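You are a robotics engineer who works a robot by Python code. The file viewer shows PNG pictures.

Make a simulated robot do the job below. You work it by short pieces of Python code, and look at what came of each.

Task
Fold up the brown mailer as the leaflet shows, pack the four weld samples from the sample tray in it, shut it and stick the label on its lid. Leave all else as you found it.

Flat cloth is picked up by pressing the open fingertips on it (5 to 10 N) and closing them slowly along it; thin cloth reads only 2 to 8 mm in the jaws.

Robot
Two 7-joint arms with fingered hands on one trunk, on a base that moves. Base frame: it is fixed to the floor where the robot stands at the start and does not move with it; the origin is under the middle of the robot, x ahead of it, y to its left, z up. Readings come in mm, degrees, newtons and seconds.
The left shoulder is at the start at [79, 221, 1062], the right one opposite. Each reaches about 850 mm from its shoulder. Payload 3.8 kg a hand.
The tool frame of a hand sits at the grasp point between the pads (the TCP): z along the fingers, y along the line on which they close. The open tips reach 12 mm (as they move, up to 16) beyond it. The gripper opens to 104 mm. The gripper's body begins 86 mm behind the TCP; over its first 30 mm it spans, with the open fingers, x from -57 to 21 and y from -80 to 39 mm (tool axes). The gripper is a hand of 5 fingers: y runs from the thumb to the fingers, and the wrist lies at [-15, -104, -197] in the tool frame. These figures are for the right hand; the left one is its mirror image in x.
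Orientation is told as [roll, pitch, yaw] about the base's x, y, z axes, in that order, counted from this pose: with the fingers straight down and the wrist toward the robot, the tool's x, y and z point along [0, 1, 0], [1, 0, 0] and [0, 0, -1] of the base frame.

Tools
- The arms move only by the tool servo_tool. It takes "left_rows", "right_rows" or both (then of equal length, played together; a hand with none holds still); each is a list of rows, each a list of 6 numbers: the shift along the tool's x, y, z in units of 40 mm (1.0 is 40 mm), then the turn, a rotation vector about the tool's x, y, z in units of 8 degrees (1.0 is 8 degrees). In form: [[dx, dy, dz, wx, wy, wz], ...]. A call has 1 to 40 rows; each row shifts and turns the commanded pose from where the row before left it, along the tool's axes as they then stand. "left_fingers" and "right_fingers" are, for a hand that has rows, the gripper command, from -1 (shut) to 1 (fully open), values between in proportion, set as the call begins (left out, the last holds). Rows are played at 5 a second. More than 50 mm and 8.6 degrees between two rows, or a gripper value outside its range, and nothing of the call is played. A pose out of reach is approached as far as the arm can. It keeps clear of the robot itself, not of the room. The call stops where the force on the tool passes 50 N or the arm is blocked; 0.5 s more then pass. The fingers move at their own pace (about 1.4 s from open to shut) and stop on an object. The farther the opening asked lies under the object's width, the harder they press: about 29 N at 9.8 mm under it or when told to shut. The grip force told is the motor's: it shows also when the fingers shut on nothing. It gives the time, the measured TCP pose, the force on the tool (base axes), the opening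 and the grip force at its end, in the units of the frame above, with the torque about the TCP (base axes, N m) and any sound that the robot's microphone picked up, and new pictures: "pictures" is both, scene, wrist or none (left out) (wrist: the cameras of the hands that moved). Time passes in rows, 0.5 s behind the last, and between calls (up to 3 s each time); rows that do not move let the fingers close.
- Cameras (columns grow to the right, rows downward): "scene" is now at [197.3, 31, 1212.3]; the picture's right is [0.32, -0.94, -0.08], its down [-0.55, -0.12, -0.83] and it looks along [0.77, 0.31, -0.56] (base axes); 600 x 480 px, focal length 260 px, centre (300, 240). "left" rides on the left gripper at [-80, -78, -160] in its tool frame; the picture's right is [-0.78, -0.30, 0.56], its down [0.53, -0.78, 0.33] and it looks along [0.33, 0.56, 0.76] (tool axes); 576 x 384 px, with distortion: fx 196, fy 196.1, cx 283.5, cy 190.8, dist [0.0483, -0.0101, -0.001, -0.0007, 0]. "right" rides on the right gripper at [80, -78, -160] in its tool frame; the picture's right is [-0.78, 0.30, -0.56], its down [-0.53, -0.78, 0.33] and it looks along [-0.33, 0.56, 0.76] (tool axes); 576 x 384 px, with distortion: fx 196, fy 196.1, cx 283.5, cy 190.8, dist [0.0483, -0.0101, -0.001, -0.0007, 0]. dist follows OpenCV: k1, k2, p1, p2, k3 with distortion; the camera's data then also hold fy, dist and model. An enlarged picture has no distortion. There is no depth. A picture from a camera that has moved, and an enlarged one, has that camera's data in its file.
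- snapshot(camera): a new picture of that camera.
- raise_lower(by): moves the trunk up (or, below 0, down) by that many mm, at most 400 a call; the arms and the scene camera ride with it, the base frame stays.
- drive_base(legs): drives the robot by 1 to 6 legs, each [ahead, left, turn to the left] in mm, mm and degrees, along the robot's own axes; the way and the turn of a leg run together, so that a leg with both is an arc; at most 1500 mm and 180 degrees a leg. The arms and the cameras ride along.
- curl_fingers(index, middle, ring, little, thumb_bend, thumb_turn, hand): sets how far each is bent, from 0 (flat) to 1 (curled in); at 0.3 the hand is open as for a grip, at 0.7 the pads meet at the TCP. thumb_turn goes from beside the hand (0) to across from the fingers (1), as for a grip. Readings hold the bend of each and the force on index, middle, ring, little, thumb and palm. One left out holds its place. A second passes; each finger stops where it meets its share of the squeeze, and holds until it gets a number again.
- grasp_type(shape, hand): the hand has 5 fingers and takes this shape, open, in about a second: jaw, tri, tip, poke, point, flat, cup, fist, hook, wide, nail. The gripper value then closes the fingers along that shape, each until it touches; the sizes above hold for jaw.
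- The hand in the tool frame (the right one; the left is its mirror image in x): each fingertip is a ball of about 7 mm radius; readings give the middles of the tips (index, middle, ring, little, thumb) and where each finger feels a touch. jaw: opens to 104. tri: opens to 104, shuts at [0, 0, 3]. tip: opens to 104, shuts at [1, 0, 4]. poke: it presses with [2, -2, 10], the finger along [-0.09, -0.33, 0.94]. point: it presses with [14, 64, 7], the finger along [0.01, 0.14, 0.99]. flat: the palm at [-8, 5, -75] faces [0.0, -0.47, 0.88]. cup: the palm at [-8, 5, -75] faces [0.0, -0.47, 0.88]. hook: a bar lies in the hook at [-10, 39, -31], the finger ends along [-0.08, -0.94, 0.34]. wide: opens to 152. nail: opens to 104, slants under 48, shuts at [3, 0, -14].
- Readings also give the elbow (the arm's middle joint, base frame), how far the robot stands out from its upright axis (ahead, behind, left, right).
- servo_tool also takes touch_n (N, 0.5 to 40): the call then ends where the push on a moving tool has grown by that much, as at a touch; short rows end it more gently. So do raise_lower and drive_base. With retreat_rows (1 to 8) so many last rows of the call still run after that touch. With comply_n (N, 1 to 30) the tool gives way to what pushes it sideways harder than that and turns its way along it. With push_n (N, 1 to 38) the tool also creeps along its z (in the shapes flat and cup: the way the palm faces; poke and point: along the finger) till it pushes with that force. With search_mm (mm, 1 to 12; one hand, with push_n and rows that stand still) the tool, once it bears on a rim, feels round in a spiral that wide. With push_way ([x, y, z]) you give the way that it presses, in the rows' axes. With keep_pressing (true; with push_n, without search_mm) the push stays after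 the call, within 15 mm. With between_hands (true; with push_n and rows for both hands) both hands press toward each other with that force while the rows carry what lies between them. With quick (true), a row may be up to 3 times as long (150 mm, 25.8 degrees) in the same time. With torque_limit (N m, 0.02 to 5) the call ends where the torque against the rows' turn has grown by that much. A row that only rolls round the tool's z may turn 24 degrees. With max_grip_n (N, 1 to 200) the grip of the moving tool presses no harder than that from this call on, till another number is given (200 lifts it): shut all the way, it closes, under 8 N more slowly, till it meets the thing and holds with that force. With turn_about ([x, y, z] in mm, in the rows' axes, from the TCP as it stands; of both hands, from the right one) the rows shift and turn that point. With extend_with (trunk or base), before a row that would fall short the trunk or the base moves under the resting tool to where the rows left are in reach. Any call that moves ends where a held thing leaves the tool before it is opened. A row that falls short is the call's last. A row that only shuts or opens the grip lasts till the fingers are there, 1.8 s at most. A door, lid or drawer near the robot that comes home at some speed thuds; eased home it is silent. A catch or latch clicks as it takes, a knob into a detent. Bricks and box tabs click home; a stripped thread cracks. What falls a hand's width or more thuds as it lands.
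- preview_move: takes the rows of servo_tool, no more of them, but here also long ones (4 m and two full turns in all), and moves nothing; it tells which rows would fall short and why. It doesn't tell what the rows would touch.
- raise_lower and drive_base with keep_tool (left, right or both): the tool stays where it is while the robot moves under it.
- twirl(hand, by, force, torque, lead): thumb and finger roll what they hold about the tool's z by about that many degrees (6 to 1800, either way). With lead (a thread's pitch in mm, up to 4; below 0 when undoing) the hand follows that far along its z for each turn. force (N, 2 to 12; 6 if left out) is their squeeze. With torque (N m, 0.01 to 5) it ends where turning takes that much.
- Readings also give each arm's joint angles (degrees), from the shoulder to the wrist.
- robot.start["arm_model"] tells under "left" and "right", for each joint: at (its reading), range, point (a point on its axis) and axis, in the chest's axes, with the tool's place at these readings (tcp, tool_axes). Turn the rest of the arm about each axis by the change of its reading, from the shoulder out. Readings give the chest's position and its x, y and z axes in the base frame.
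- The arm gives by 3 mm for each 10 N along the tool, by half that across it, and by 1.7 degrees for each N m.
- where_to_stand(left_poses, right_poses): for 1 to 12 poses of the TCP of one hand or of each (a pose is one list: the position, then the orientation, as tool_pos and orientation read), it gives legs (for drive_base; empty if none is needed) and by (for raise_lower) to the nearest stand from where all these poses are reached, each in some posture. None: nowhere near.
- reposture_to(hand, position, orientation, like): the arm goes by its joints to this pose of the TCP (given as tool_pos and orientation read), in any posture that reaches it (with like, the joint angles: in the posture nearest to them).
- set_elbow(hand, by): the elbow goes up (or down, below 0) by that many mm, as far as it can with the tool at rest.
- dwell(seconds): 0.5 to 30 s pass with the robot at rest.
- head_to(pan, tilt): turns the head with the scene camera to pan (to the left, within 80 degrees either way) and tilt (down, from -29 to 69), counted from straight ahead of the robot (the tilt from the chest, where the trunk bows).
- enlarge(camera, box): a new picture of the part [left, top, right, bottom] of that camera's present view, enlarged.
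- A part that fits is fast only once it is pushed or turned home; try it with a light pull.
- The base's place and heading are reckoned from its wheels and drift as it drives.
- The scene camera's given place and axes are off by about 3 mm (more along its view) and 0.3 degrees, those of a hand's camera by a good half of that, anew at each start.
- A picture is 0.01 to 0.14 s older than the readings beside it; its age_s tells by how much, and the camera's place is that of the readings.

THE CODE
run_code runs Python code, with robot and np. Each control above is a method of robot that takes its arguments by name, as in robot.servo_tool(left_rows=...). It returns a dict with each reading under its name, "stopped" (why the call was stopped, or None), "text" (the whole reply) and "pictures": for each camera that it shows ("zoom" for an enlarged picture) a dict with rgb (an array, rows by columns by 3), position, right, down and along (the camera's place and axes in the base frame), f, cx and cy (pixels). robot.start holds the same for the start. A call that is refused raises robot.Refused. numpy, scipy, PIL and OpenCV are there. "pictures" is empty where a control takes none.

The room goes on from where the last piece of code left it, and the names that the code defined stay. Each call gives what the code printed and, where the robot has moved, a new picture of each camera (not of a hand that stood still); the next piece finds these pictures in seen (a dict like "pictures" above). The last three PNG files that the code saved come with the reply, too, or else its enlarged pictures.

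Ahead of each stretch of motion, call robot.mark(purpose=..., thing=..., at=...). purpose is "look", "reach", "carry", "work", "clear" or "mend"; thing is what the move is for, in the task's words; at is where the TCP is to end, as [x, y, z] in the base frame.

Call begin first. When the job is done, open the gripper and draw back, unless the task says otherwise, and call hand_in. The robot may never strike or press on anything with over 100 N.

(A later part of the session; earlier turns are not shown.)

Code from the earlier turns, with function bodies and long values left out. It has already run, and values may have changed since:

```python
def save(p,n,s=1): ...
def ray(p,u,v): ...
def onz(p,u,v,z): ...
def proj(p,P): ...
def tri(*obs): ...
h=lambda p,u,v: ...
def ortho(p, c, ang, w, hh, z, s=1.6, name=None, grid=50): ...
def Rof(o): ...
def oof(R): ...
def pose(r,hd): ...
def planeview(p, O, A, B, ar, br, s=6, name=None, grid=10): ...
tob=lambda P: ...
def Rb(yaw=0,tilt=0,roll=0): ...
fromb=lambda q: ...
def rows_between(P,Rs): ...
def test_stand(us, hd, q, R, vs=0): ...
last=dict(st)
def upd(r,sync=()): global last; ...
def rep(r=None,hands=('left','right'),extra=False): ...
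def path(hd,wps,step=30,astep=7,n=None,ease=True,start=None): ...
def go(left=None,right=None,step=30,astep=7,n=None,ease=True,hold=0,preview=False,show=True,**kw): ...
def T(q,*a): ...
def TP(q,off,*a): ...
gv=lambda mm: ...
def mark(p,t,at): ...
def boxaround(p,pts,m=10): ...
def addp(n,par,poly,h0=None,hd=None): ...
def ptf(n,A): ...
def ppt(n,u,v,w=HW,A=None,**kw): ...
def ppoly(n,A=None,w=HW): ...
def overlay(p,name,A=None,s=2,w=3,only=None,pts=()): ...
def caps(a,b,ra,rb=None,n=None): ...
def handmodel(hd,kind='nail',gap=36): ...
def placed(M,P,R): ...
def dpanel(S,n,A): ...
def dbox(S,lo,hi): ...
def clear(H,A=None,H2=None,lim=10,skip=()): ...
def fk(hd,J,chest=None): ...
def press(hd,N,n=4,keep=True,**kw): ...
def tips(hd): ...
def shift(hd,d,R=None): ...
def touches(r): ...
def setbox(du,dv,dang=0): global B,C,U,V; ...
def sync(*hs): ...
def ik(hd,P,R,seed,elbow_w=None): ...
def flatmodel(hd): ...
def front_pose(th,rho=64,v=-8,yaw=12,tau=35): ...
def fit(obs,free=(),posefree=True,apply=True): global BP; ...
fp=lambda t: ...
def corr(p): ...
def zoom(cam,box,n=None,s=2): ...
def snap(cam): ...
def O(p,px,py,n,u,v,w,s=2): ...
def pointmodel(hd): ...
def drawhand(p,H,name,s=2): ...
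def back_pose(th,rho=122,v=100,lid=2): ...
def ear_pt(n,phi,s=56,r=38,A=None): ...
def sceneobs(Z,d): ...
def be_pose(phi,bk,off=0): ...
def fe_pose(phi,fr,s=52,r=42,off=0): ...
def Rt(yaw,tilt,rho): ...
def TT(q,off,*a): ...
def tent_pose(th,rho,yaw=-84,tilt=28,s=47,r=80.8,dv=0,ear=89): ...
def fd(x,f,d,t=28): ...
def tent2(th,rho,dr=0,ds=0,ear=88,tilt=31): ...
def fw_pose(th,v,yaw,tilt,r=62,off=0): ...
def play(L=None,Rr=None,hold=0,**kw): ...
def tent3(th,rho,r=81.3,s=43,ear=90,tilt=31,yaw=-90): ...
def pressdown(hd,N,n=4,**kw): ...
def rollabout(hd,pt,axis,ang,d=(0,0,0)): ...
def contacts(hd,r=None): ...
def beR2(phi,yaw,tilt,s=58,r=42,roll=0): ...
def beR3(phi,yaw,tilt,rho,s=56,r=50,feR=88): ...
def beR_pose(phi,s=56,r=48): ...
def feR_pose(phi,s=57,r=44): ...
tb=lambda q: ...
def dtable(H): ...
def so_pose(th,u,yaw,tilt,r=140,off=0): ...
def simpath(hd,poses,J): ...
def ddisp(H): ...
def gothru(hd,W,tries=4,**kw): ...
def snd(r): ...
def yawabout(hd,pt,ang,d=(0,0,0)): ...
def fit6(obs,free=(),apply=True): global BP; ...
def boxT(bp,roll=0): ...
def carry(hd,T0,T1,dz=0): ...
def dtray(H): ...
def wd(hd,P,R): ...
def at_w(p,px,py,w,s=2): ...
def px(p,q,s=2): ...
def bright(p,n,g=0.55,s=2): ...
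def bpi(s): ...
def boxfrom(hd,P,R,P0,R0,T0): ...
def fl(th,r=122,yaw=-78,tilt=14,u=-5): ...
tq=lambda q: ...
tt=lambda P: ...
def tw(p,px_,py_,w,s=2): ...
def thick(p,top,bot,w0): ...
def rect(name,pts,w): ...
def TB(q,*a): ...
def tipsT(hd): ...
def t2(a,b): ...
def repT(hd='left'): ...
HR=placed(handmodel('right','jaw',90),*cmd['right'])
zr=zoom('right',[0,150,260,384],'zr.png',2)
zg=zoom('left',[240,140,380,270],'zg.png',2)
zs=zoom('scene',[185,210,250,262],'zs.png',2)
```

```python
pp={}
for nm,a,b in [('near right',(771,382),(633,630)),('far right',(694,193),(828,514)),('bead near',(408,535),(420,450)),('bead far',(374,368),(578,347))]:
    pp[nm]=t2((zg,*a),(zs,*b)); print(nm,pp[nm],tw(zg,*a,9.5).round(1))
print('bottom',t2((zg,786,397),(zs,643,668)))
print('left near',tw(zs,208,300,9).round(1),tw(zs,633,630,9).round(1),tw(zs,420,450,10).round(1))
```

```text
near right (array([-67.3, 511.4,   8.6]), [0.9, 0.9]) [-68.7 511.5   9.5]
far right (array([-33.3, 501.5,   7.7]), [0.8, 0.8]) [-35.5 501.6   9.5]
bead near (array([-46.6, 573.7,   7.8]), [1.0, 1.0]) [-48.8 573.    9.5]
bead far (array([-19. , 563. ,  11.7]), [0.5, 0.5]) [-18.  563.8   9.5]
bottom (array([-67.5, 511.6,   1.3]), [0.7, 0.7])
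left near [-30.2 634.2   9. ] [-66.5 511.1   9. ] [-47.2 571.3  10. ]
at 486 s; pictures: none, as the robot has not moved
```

```python
g=(-31,570.5)
r=go(left=[TB((*g,7.5),-16.5,0.0)],n=3,ease=False,left_fingers=-0.115,show=False); repT('left')
r=go(left=[TB((*g,-7),-16.5,0.0)],step=3,ease=False,touch_n=3,show=False); repT('left')
r=upd(robot.servo_tool(left_rows=[[0]*6]*6,left_fingers=-1,max_grip_n=10,push_n=3)); repT('left'); print(last['left_gripper_force'],last['left_fingertips'])
z0=zoom('left',[255,170,375,280],'z0.png',2)
zs2=zoom('scene',[180,210,240,258],'zs2.png',2)
```

```text
left t 486.6 qT [-33.  569.8   7.2] ytr [-16.7  -0.1  -0.3] F [-0.1 -0.2  0.2] gap 50.6 ff [0.1, 0.1, 0.0, 0.1, 0.0, 0.0] lag [2.  0.7 0.3] None
  tips [[-3.8, 559.5, 18.2], [-33.9, 579.5, 54.1], [-61.4, 578.0, 21.5]] cont {} []
left t 488.2 qT [-31.9 572.   -1.8] ytr [-16.6  -0.1  -0.3] F [0.4 0.2 0.1] gap 45.8 ff [0.1, 0.0, 0.0, 0.2, 0.5, 0.0] lag [0. 0. 0.] stopped in row 5 (left hand): the force on the tool changed by as much as was asked; the commanded pose now lies on the row's line, as far along as the tool got
  tips [[-3.3, 562.9, 12.7], [-32.9, 581.7, 45.1], [-62.2, 580.0, 13.3]] cont {'thumb': [-55.8, 582.4, 4.5]} []
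left t 490.7 qT [-32.7 572.1  -3.4] ytr [-16.7  -0.   -0.3] F [-0.8  0.7  3.3] gap 30.6 ff [11.3, 0.0, 0.0, 0.0, 11.7, 0.0] lag [ 0.8 -0.1  1.6] None
  tips [[-12.3, 563.7, 10.9], [-33.0, 582.5, 54.6], [-57.0, 578.3, 11.6]] cont {'index': [-16.1, 566.5, 7.3], 'thumb': [-50.5, 577.3, 8.0]} []
10.3 [[-2.2, 21.9, -14.3], [9.6, -3.3, -58.1], [25.1, -4.1, -66.2], [37.2, -4.8, -71.4], [-1.1, -25.1, -15.0]]
at 491 s; pictures: scene, left, z0.png, zs2.png
```

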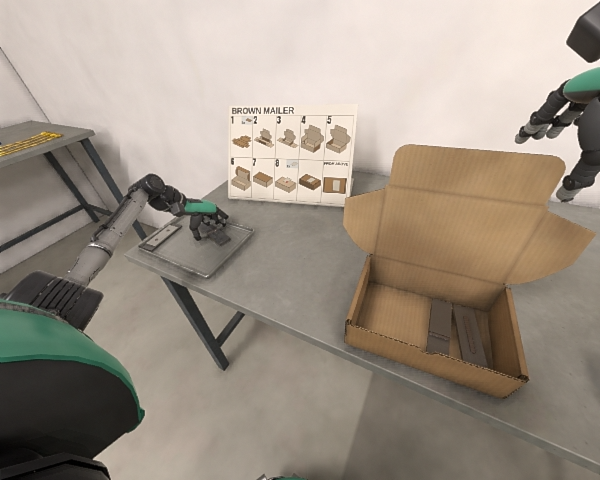

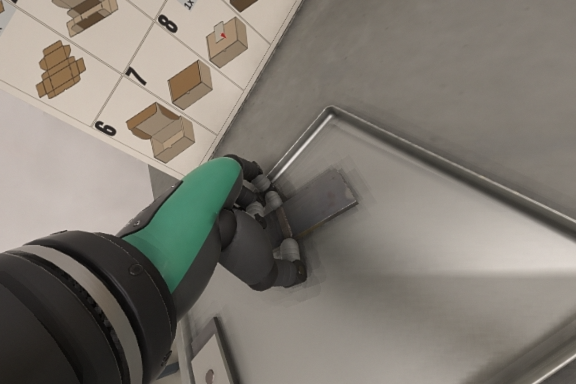

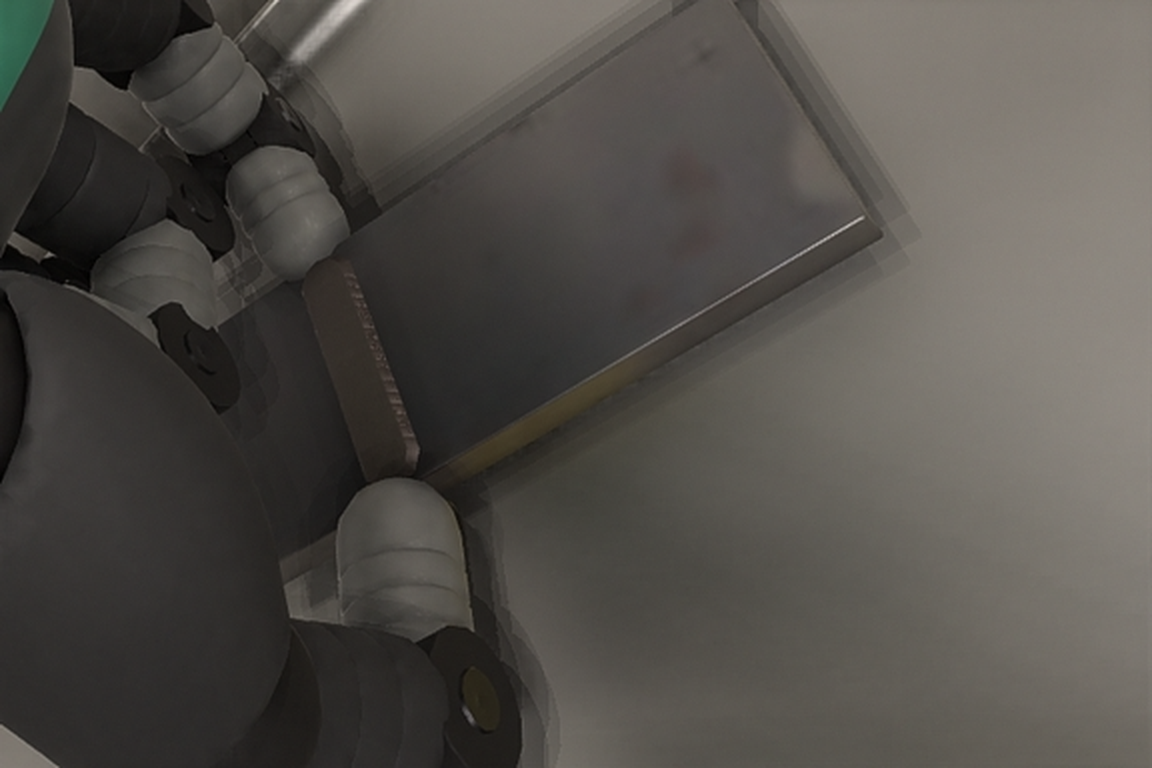

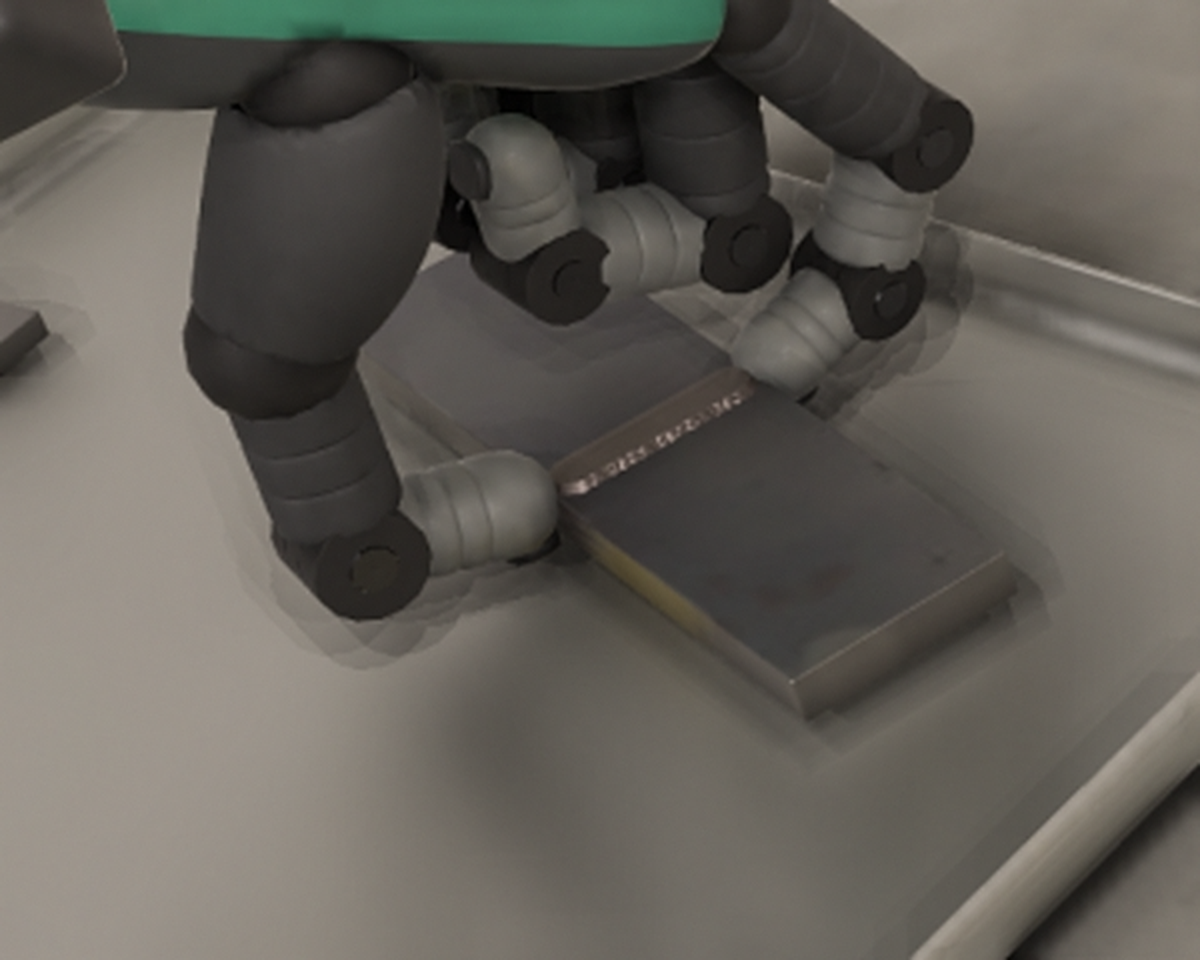

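```python
mark('carry','weld sample',fromb((5,8,1)))
r=upd(robot.servo_tool(left_rows=[[0,0,-0.2,0,0,0]]*3)); sync('left'); repT('left'); print(last['left_gripper_force'],last['left_fingertips'],last['left_wrist_torque'])
z1=zoom('left',[255,170,375,280],'z1.png',2)
zs2=zoom('scene',[180,203,240,251],'zs2.png',2)
```

```text
left t 492.5 qT [-30.7 570.9  21.4] ytr [-16.6  -0.1  -0.3] F [-0.1 -0.4 -3. ] gap 29.7 ff [9.5, 0.1, 0.0, 0.0, 9.4, 0.1] lag [0. 0. 0.] None
  tips [[-10.0, 562.9, 34.8], [-30.9, 581.3, 79.5], [-55.5, 575.9, 35.3]] cont {'index': [-13.9, 566.0, 32.7], 'thumb': [-49.2, 576.8, 32.7]} []
10.5 [[-1.9, 22.1, -13.4], [9.6, -3.3, -58.1], [25.5, -3.9, -65.9], [37.2, -4.8, -71.4], [-2.4, -25.2, -13.8]] [0.02, -0.01, 0.01]
at 493 s; pictures: scene, left, z1.png, zs2.png
```

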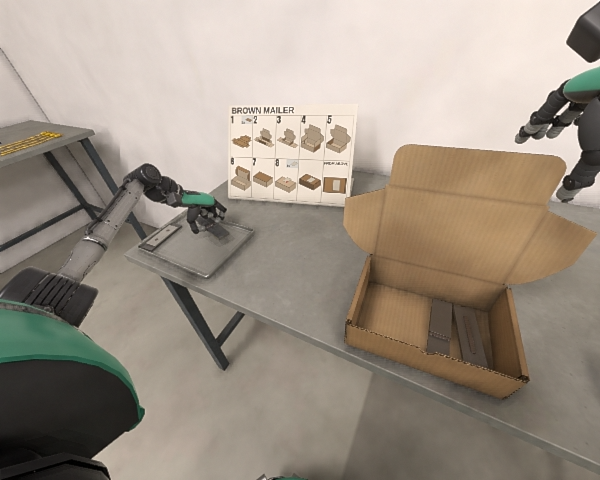

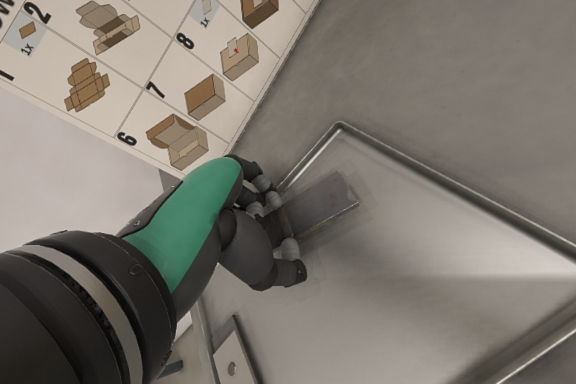

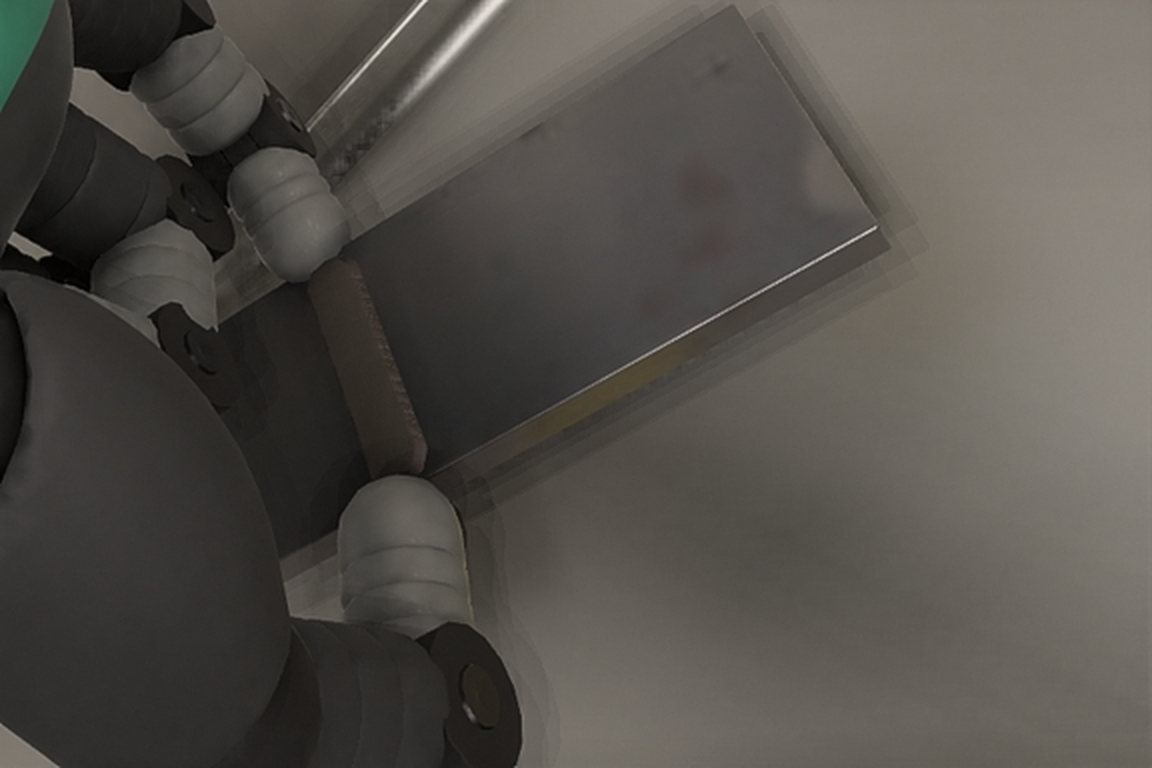

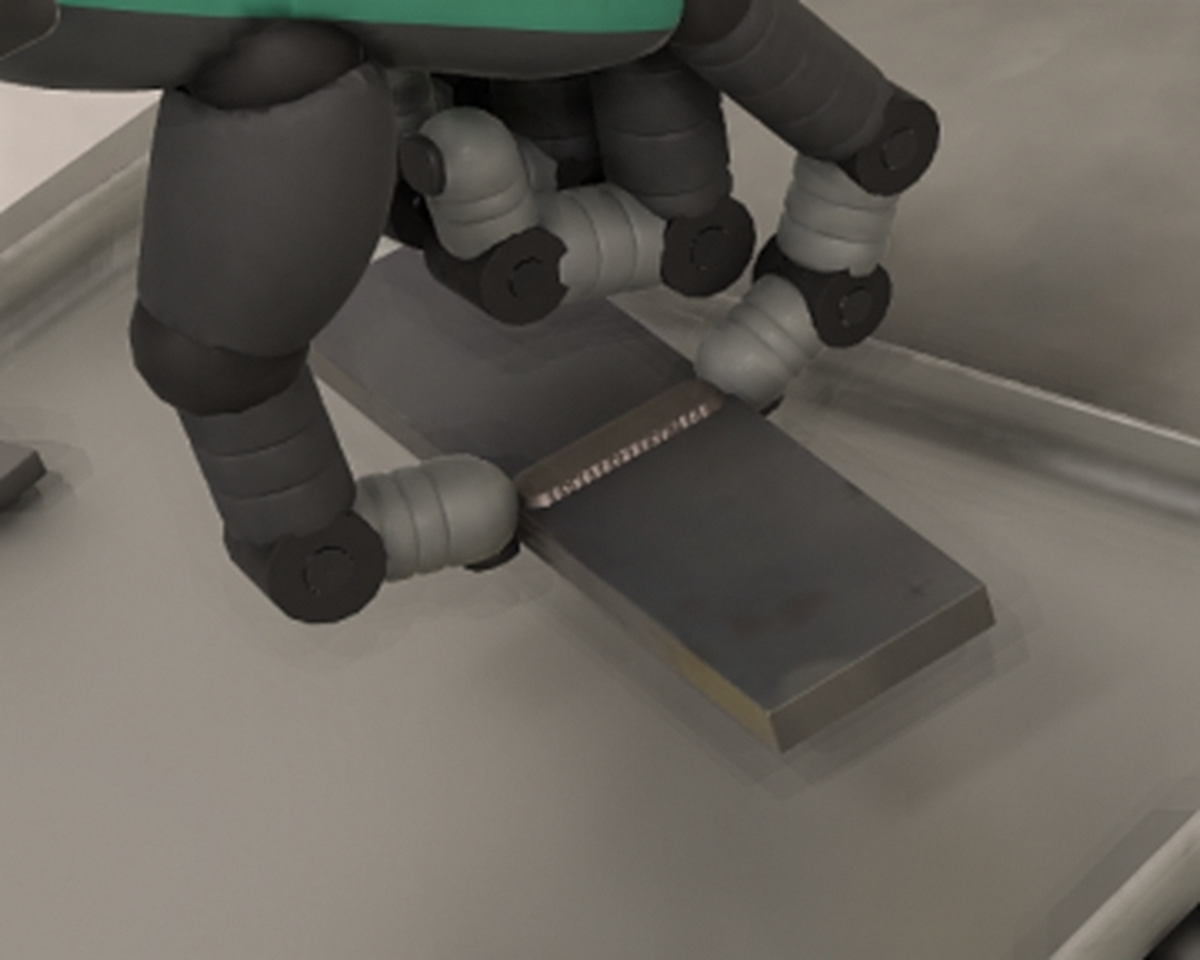

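```python
W=[TB((-33,566,42),-17,0),TB((-45,520,56),-24,0),TB((-80,390,64),-46,0),TB((-94,300,86),-61,0),T((-2,215,120),-77,0),T((5,150,128),-88,0),T((7,60,122),-90,0),T((8,18,95),-90,0),T((8,12.5,60),-90,0),T((8,12,14),-90,0)]
r=go(left=W,step=32,astep=7,show=False); rep(hands=('left',))
if not r['stopped']:
    r=go(left=[T((8,11.5,-4),-90,0)],step=4,ease=False,touch_n=2.2,show=False); rep(hands=('left',)); print(tips('left')[[0,4]],contacts('left'))
z2=zoom('left',[200,110,420,330],'z2.png',2)
zb=zoom('scene',[330,230,560,410],'zb.png',2)
```

```text
> left joints allow a turn about the tool's z of: [140.0, -130.0]
left t 497.5 q [ 7.3 13.5 10.6] yaw,tilt,roll [-90.   -0.3   0. ] F [ 0.4 -0.1 -3. ] gap 29.9 ff [9.5, 0.0, 0.1, 0.0, 9.3, 0.0] lag [ 0.7 -1.5  3.4]
STOPPED stopped in row 4 (left hand): the force on the tool changed by as much as was asked; the commanded pose now lies on the row's line, as far along as the tool got
  > left joints allow a turn about the tool's z of: [140.0, -130.0]
  > stopped in row 4 (left hand): the force on the tool changed by as much as was asked; the commanded pose now lies on the row's line, as far along as the tool got
left t 498.8 q [ 6.8 13.1  4. ] yaw,tilt,roll [-90.2  -0.1   0. ] F [ 0.7  1.2 -2.2] gap 30.5 ff [10.0, 0.1, 0.0, 0.0, 9.6, 0.0] lag [0. 0. 0.]
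[[ 3.8 -9.1 17. ]
 [ 5.9 38.  19.1]] {'index': array([ 6.3, -4.6, 13.4]), 'thumb': array([ 8.4, 31.8, 14.6])}
at 499 s; pictures: scene, left, z2.png, zb.png
```

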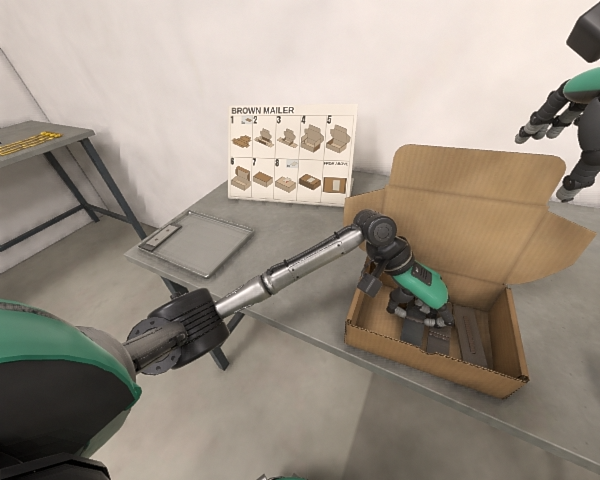

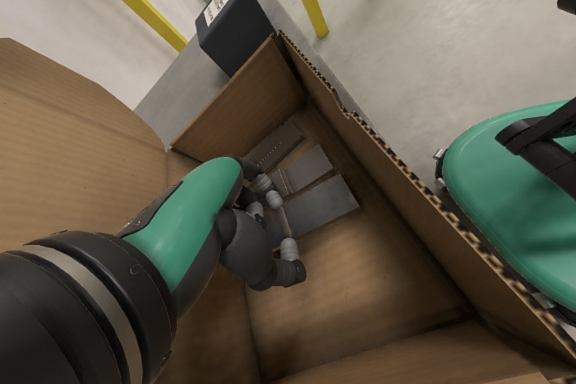

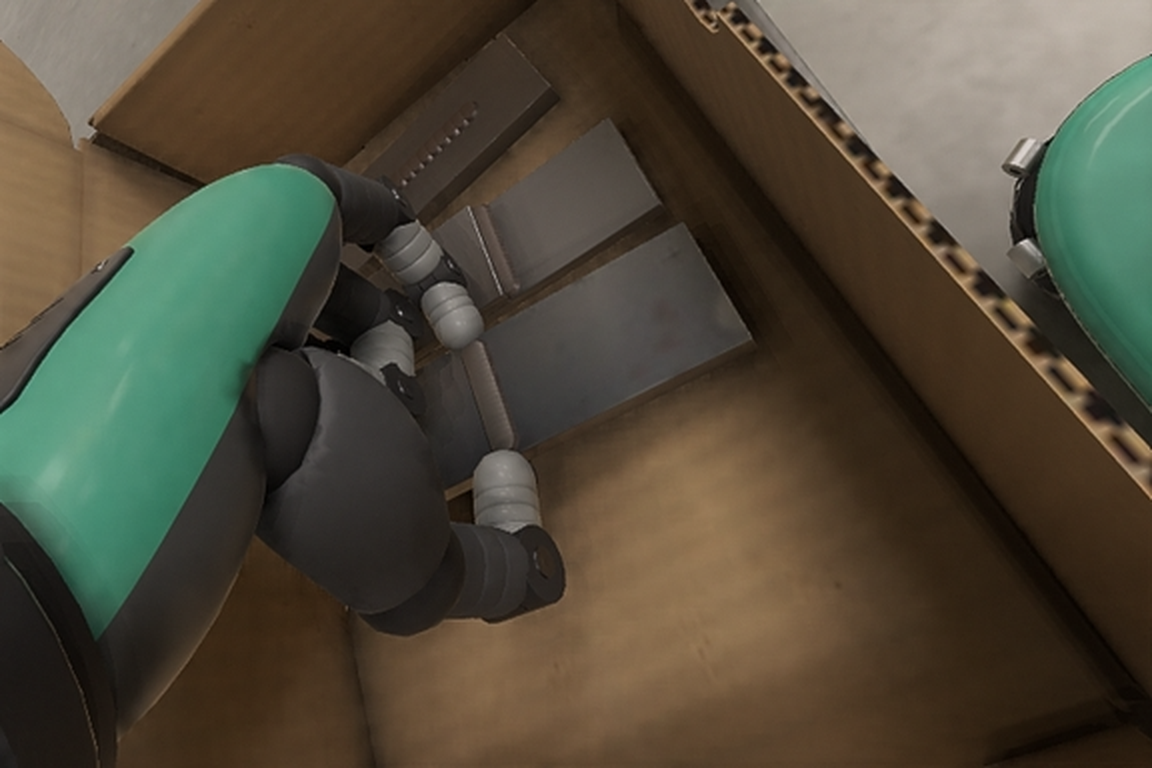

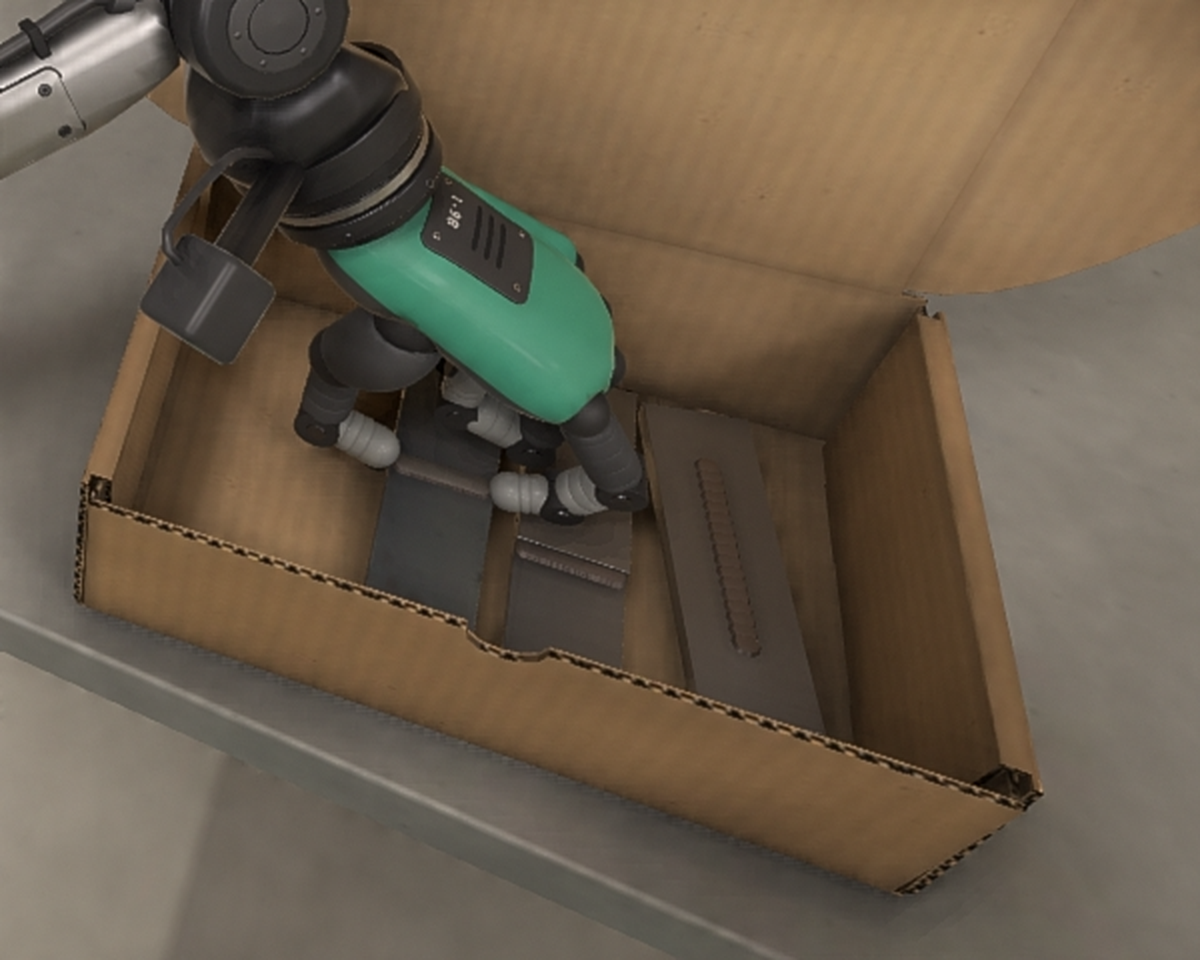

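```python
r=go(left=[T((7.5,11,0),-90,0)],n=1,show=False)
r=go(left=[T((7.5,13.5,0.5),-90,0)],n=1,hold=1,left_fingers=-0.22,show=False); rep(hands=('left',))
W=[T((7.5,14,25),-90,0),T((6,22,80),-88,0),T((3,60,108),-80,0),T((-5,150,112),-56,0),TB((-105,330,105),-2,0),TB((-106,530,75),52,0),TB((-104,655,48),87,0),TB((-103,677,34),93.4,0)]
go(left=W,step=40,astep=8,preview=True)
for P,R in W: print(wd('left',P,R),clear(placed(handmodel('left','nail',42),P,R),H2=HR,lim=12,skip=('base',)))
```

```text
> left joints allow a turn about the tool's z of: [140.0, -130.0]
left t 500.1 q [ 7.4 12.9  3.2] yaw,tilt,roll [-90.1   0.    0.1] F [1.  1.8 3.1] gap 35.7 ff [3.2, 0.0, 0.1, 0.1, 0.0, 0.0] lag [ 0.1  0.6 -2.7]
26 rows: every row is in reach
left fingertips at the last pose, as now bent (base frame): [[443.0, 1015.0, 850.0], [438.0, 987.0, 893.0], [423.0, 982.0, 901.0], [412.0, 978.0, 906.0], [455.0, 966.0, 849.0]]
464 []
447 []
417 []
356 []
335 []
414 []
521 []
546 []
at 500 s; pictures: scene, left
```

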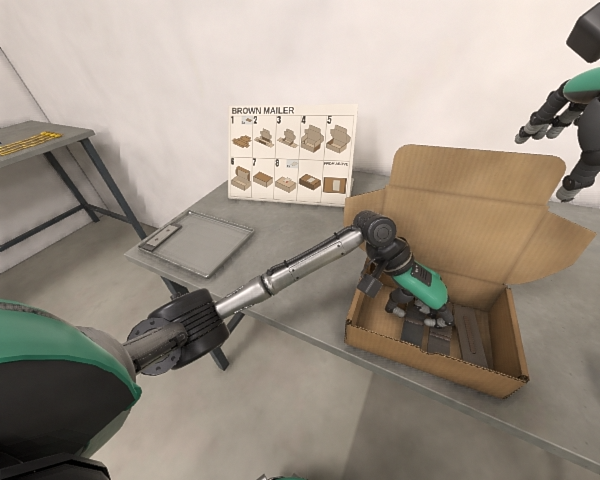

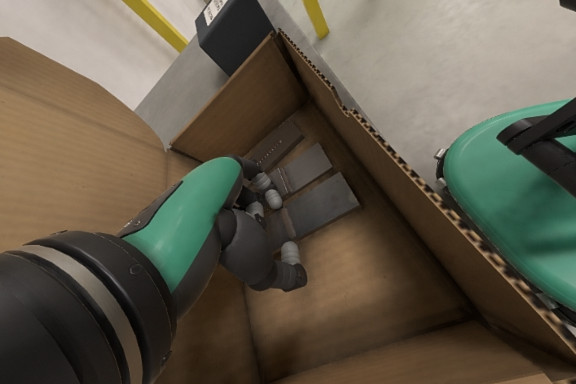

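```python
mark('reach','weld sample',tq((-104,679,12)))
r=go(left=W,step=40,astep=8,show=False); repT('left'); print(last['left_joint angles'],tt(last['left_elbow']))
zg=zoom('left',[190,100,410,320],'zg.png',2)
zs=zoom('scene',[120,200,210,272],'zs.png',2)
zr=zoom('right',[0,150,260,384],'zr.png',2)
```

```text
left t 505.7 qT [-105.4  675.5   37. ] ytr [93.8 -0.5  0.1] F [-0.3  0.8 -0.5] gap 41.1 ff [0.1, 0.0, 0.1, 0.1, 0.0, 0.1] lag [ 2.4  1.5 -3. ] None
  tips [[-105.0, 702.9, 50.7], [-114.3, 671.4, 84.3], [-102.5, 646.8, 51.6]] cont {} []
[33.4, 52.1, 3.6, 69.7, 10.2, -92.2, 70.4] [-415.4  451.2  179.4]
at 506 s; pictures: scene, left, zg.png, zs.png, zr.png
```

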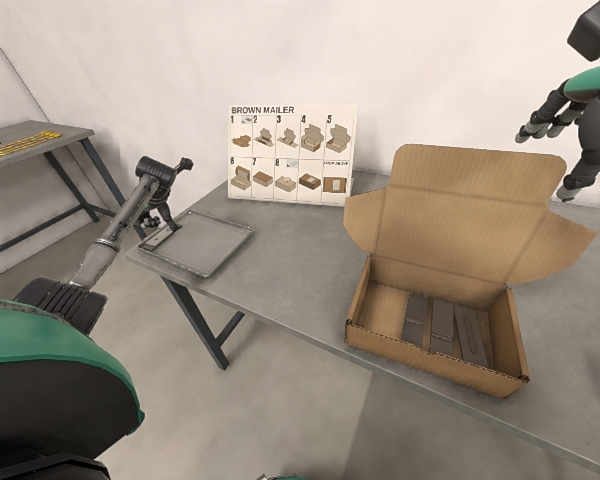

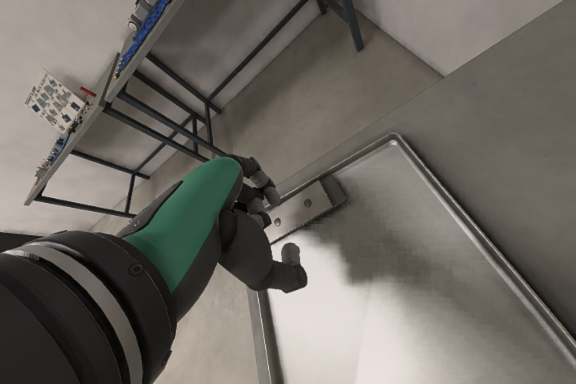

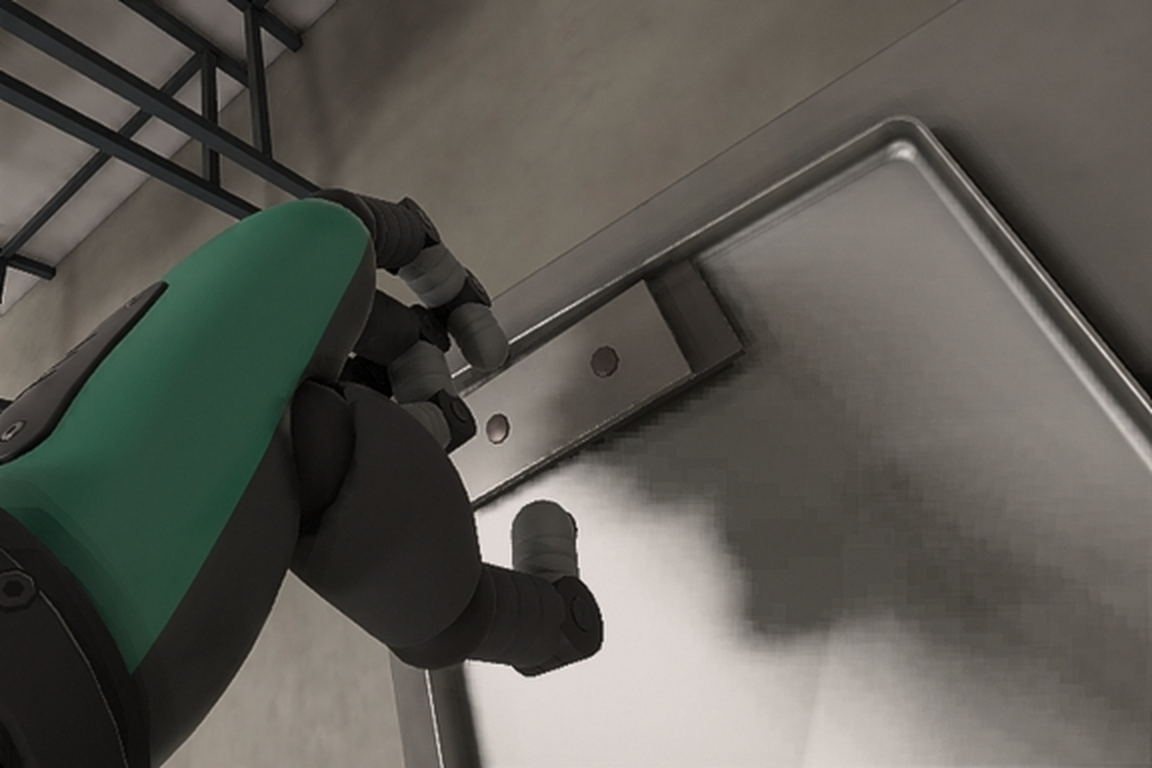

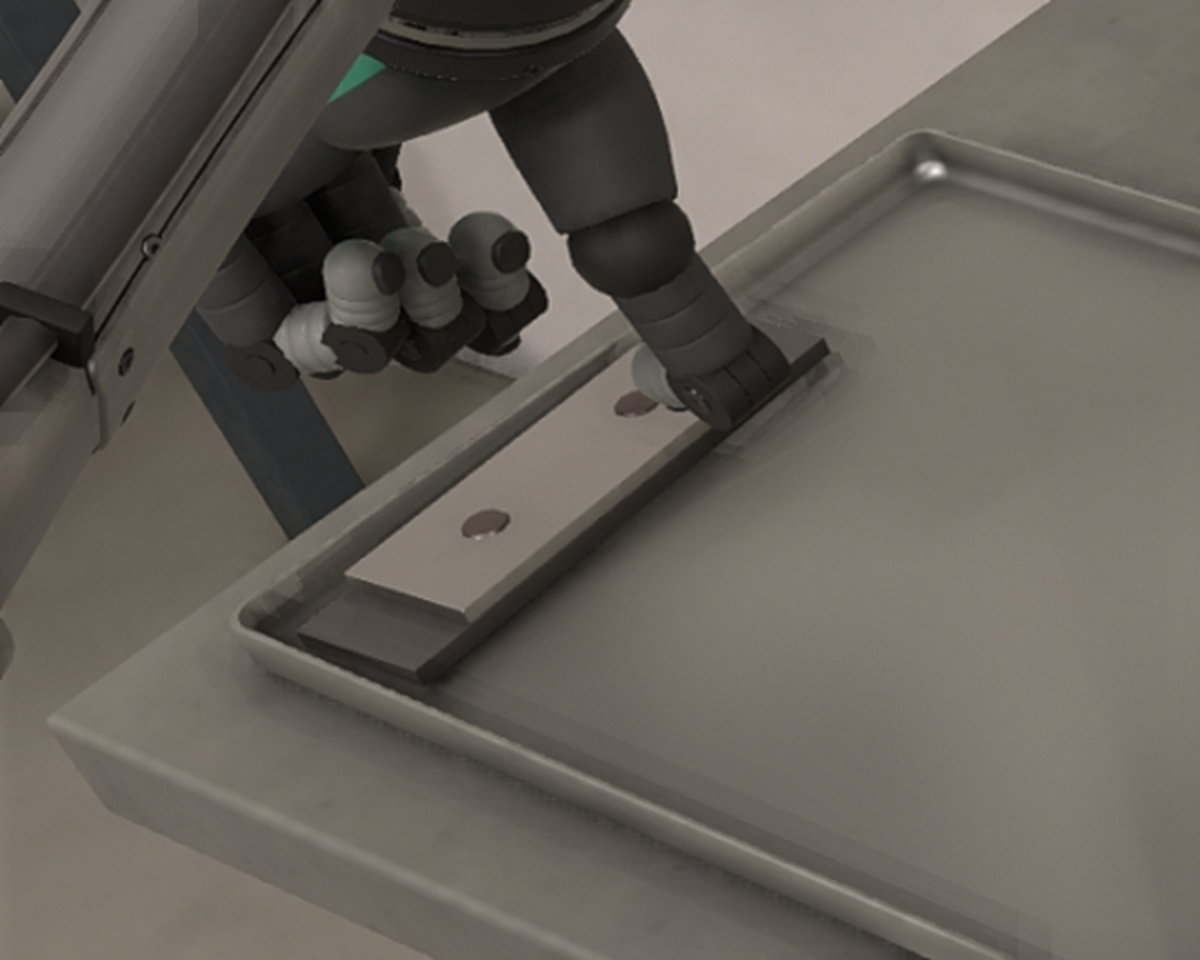

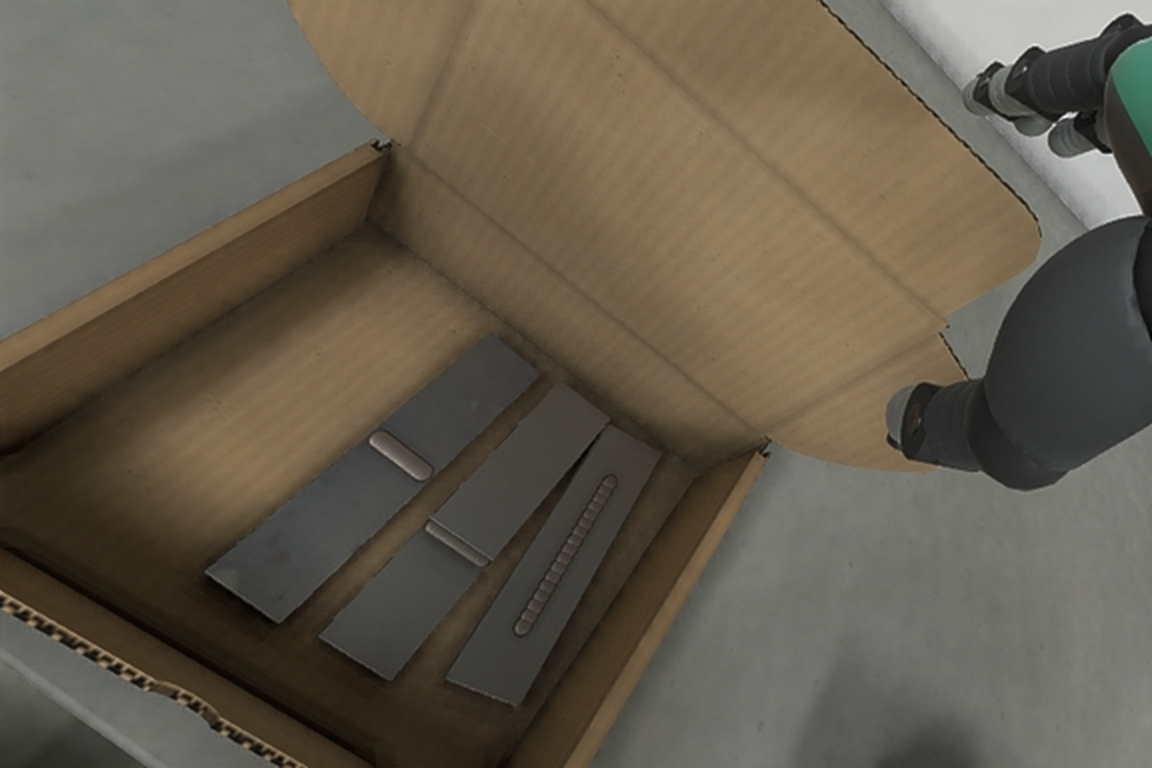

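```python
print('A',[at_w(zr,x,y,10).tolist() for x,y in [(205,573),(279,622),(539,372),(492,334)]])
for nm,a,b in [('plug far',(604,361),(635,403)),('plug near',(497,428),(485,522)),('lo far right',(740,344),(823,339)),('rim corner',(905,117),(922,130))]:
    print(nm,t2((zg,*a),(zs,*b)),tw(zg,*a,12).round(1))
print('up far left',tw(zg,644,280,12).round(1),'up far right',tw(zg,692,373,12).round(1),'left edge',tw(zg,520,359,12).round(1))
print('rim',[tw(zg,x,y,13).round(1).tolist() for x,y in [(530,330),(700,230),(850,141)]])
print('scene: up near left',tw(zs,345,573,12).round(1),'up near right',tw(zs,466,612,12).round(1),'rim',tw(zs,400,475,13).round(1),tw(zs,560,355,13).round(1))
```

```text
A [[-60.8, 30.8, 10.0], [-61.3, -3.7, 10.0], [67.9, -6.1, 10.0], [68.5, 26.8, 10.0]]
plug far (array([-83.6, 699.2,  13.3]), [1.3, 1.3]) [-85.  701.1  12. ]
plug near (array([-126.6,  696.5,   13.5]), [1.2, 1.2]) [-128.4  698.4   12. ]
lo far right (array([-44.8, 685.6,   7. ]), [2.3, 2.3]) [-45.7 685.2  12. ]
rim corner (array([ 21.8, 718.9,  13.7]), [2.6, 2.6]) [ 20.4 722.1  12. ]
up far left [-63.2 719.3  12. ] up far right [-61.3 684.1  12. ] left edge [-112.9  717.1   12. ]
rim [[-105.6, 724.4, 13.0], [-41.0, 724.0, 13.0], [6.1, 723.9, 13.0]]
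scene: up near left [-149.8  712.1   12. ] up near right [-147.9  675.7   12. ] rim [-122.6  727.9   13. ] [-77.3 729.4  13. ]
at 506 s; pictures: none, as the robot has not moved
```

```python
r=go(left=[TB((-102,685.7,18),93.4,0.3)],n=3,ease=False,left_fingers=0.12,show=False); repT('left')
r=go(left=[TB((-102,685.7,4),93.4,0.3)],step=3,ease=False,touch_n=3,show=False); repT('left')
zg=zoom('left',[230,140,370,260],'zg.png',2)
zs=zoom('scene',[130,210,190,258],'zs.png',2)
```

```text
left t 506.6 qT [-103.   686.1   20.9] ytr [93.5  0.4 -0.3] F [ 0.3 -0.3  0.4] gap 57.9 ff [0.0, 0.1, 0.0, 0.0, 0.1, 0.1] lag [ 1.  -0.4 -2.9] None
  tips [[-105.7, 722.1, 27.3], [-112.2, 681.3, 68.1], [-100.9, 648.9, 27.4]] cont {} []
left t 508.0 qT [-104.4  685.    13.7] ytr [93.5  0.5 -0.3] F [ 1.5 -0.4  1.1] gap 57.8 ff [1.3, 0.1, 0.0, 0.1, 0.1, 0.0] lag [0. 0. 0.] stopped in row 5 (left hand): the force on the tool changed by as much as was asked; the commanded pose now lies on the row's line, as far along as the tool got
  tips [[-105.7, 719.7, 20.6], [-113.5, 680.1, 60.9], [-102.2, 647.8, 20.2]] cont {'index': [-103.6, 721.9, 13.8]} []
at 508 s; pictures: scene, left, zg.png, zs.png
```

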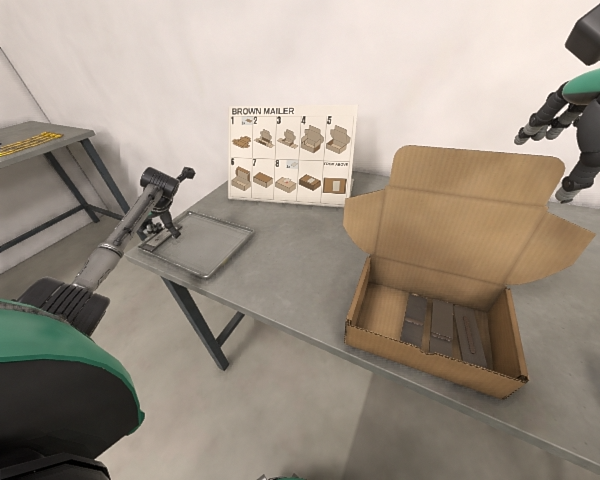

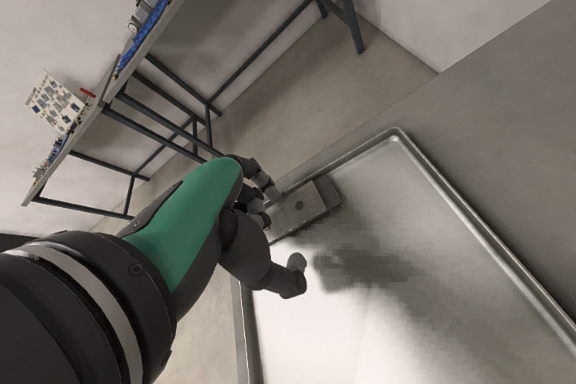

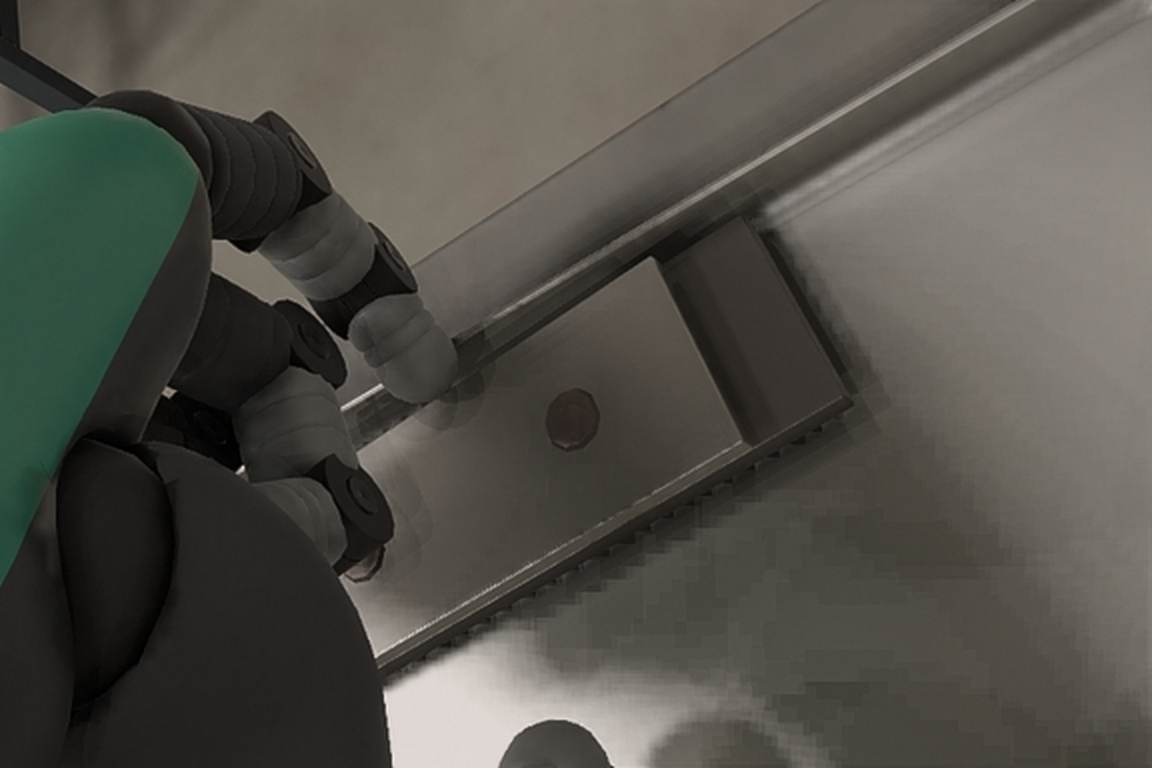

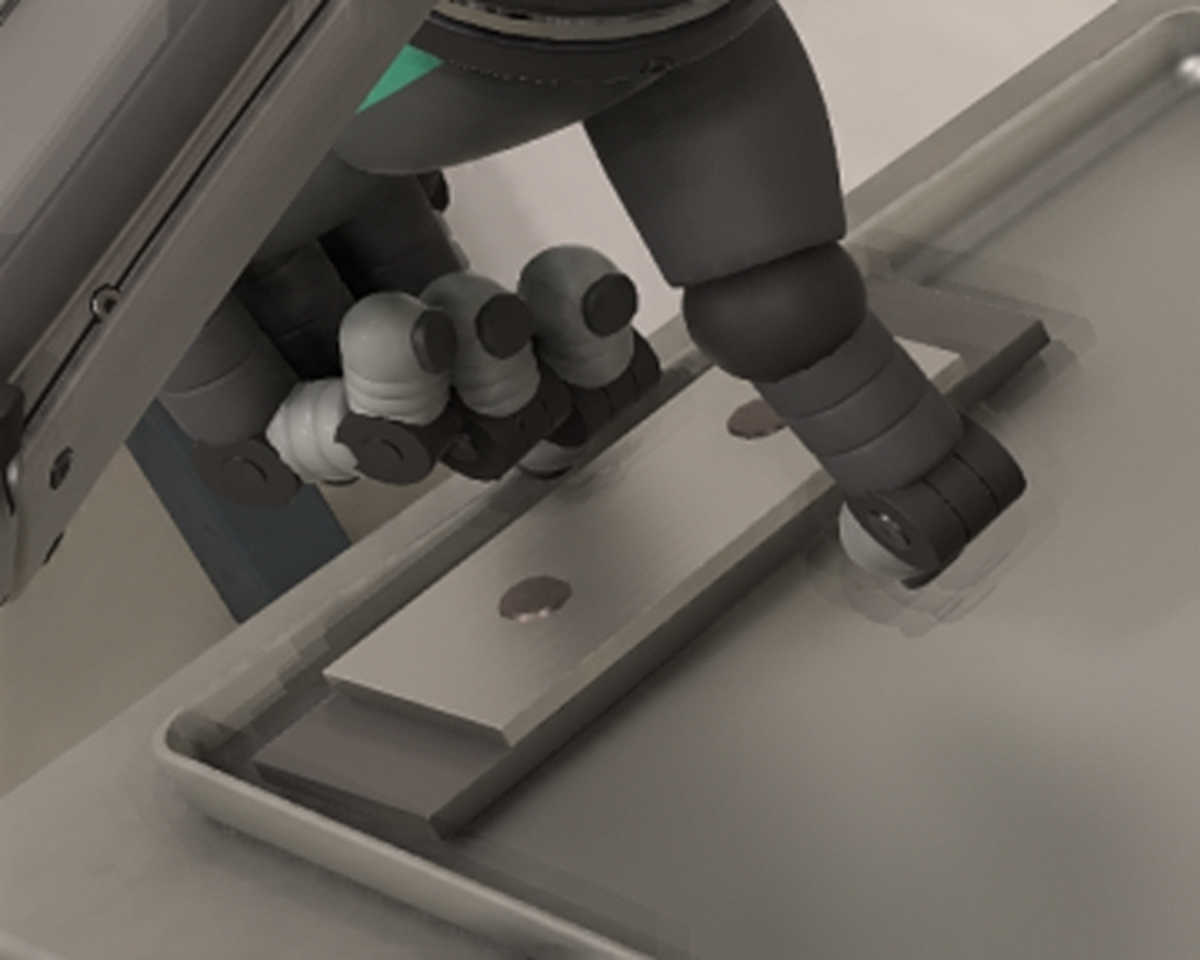

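```python
r=go(left=[TB((-104.2,681,11.2),93.5,0.3),TB((-103.8,675,9.5),93.5,0.3),TB((-102,654,9),93.5,0.3)],step=5.5,ease=False,show=False); repT('left')
zg=zoom('left',[230,140,370,260],'zg.png',2)
zs=zoom('scene',[130,210,200,266],'zs.png',2)
```

```text
left t 509.7 qT [-102.7  656.4   13.8] ytr [93.7  0.9  0. ] F [0.1 2.9 5.6] gap 58.2 ff [6.4, 0.0, 0.1, 0.0, 0.0, 0.1] lag [ 0.7 -2.4 -4.8] None
  tips [[-105.9, 692.0, 20.6], [-111.6, 651.2, 61.0], [-100.9, 619.3, 19.4]] cont {'index': [-104.8, 689.6, 14.5]} []
at 510 s; pictures: scene, left, zg.png, zs.png
```

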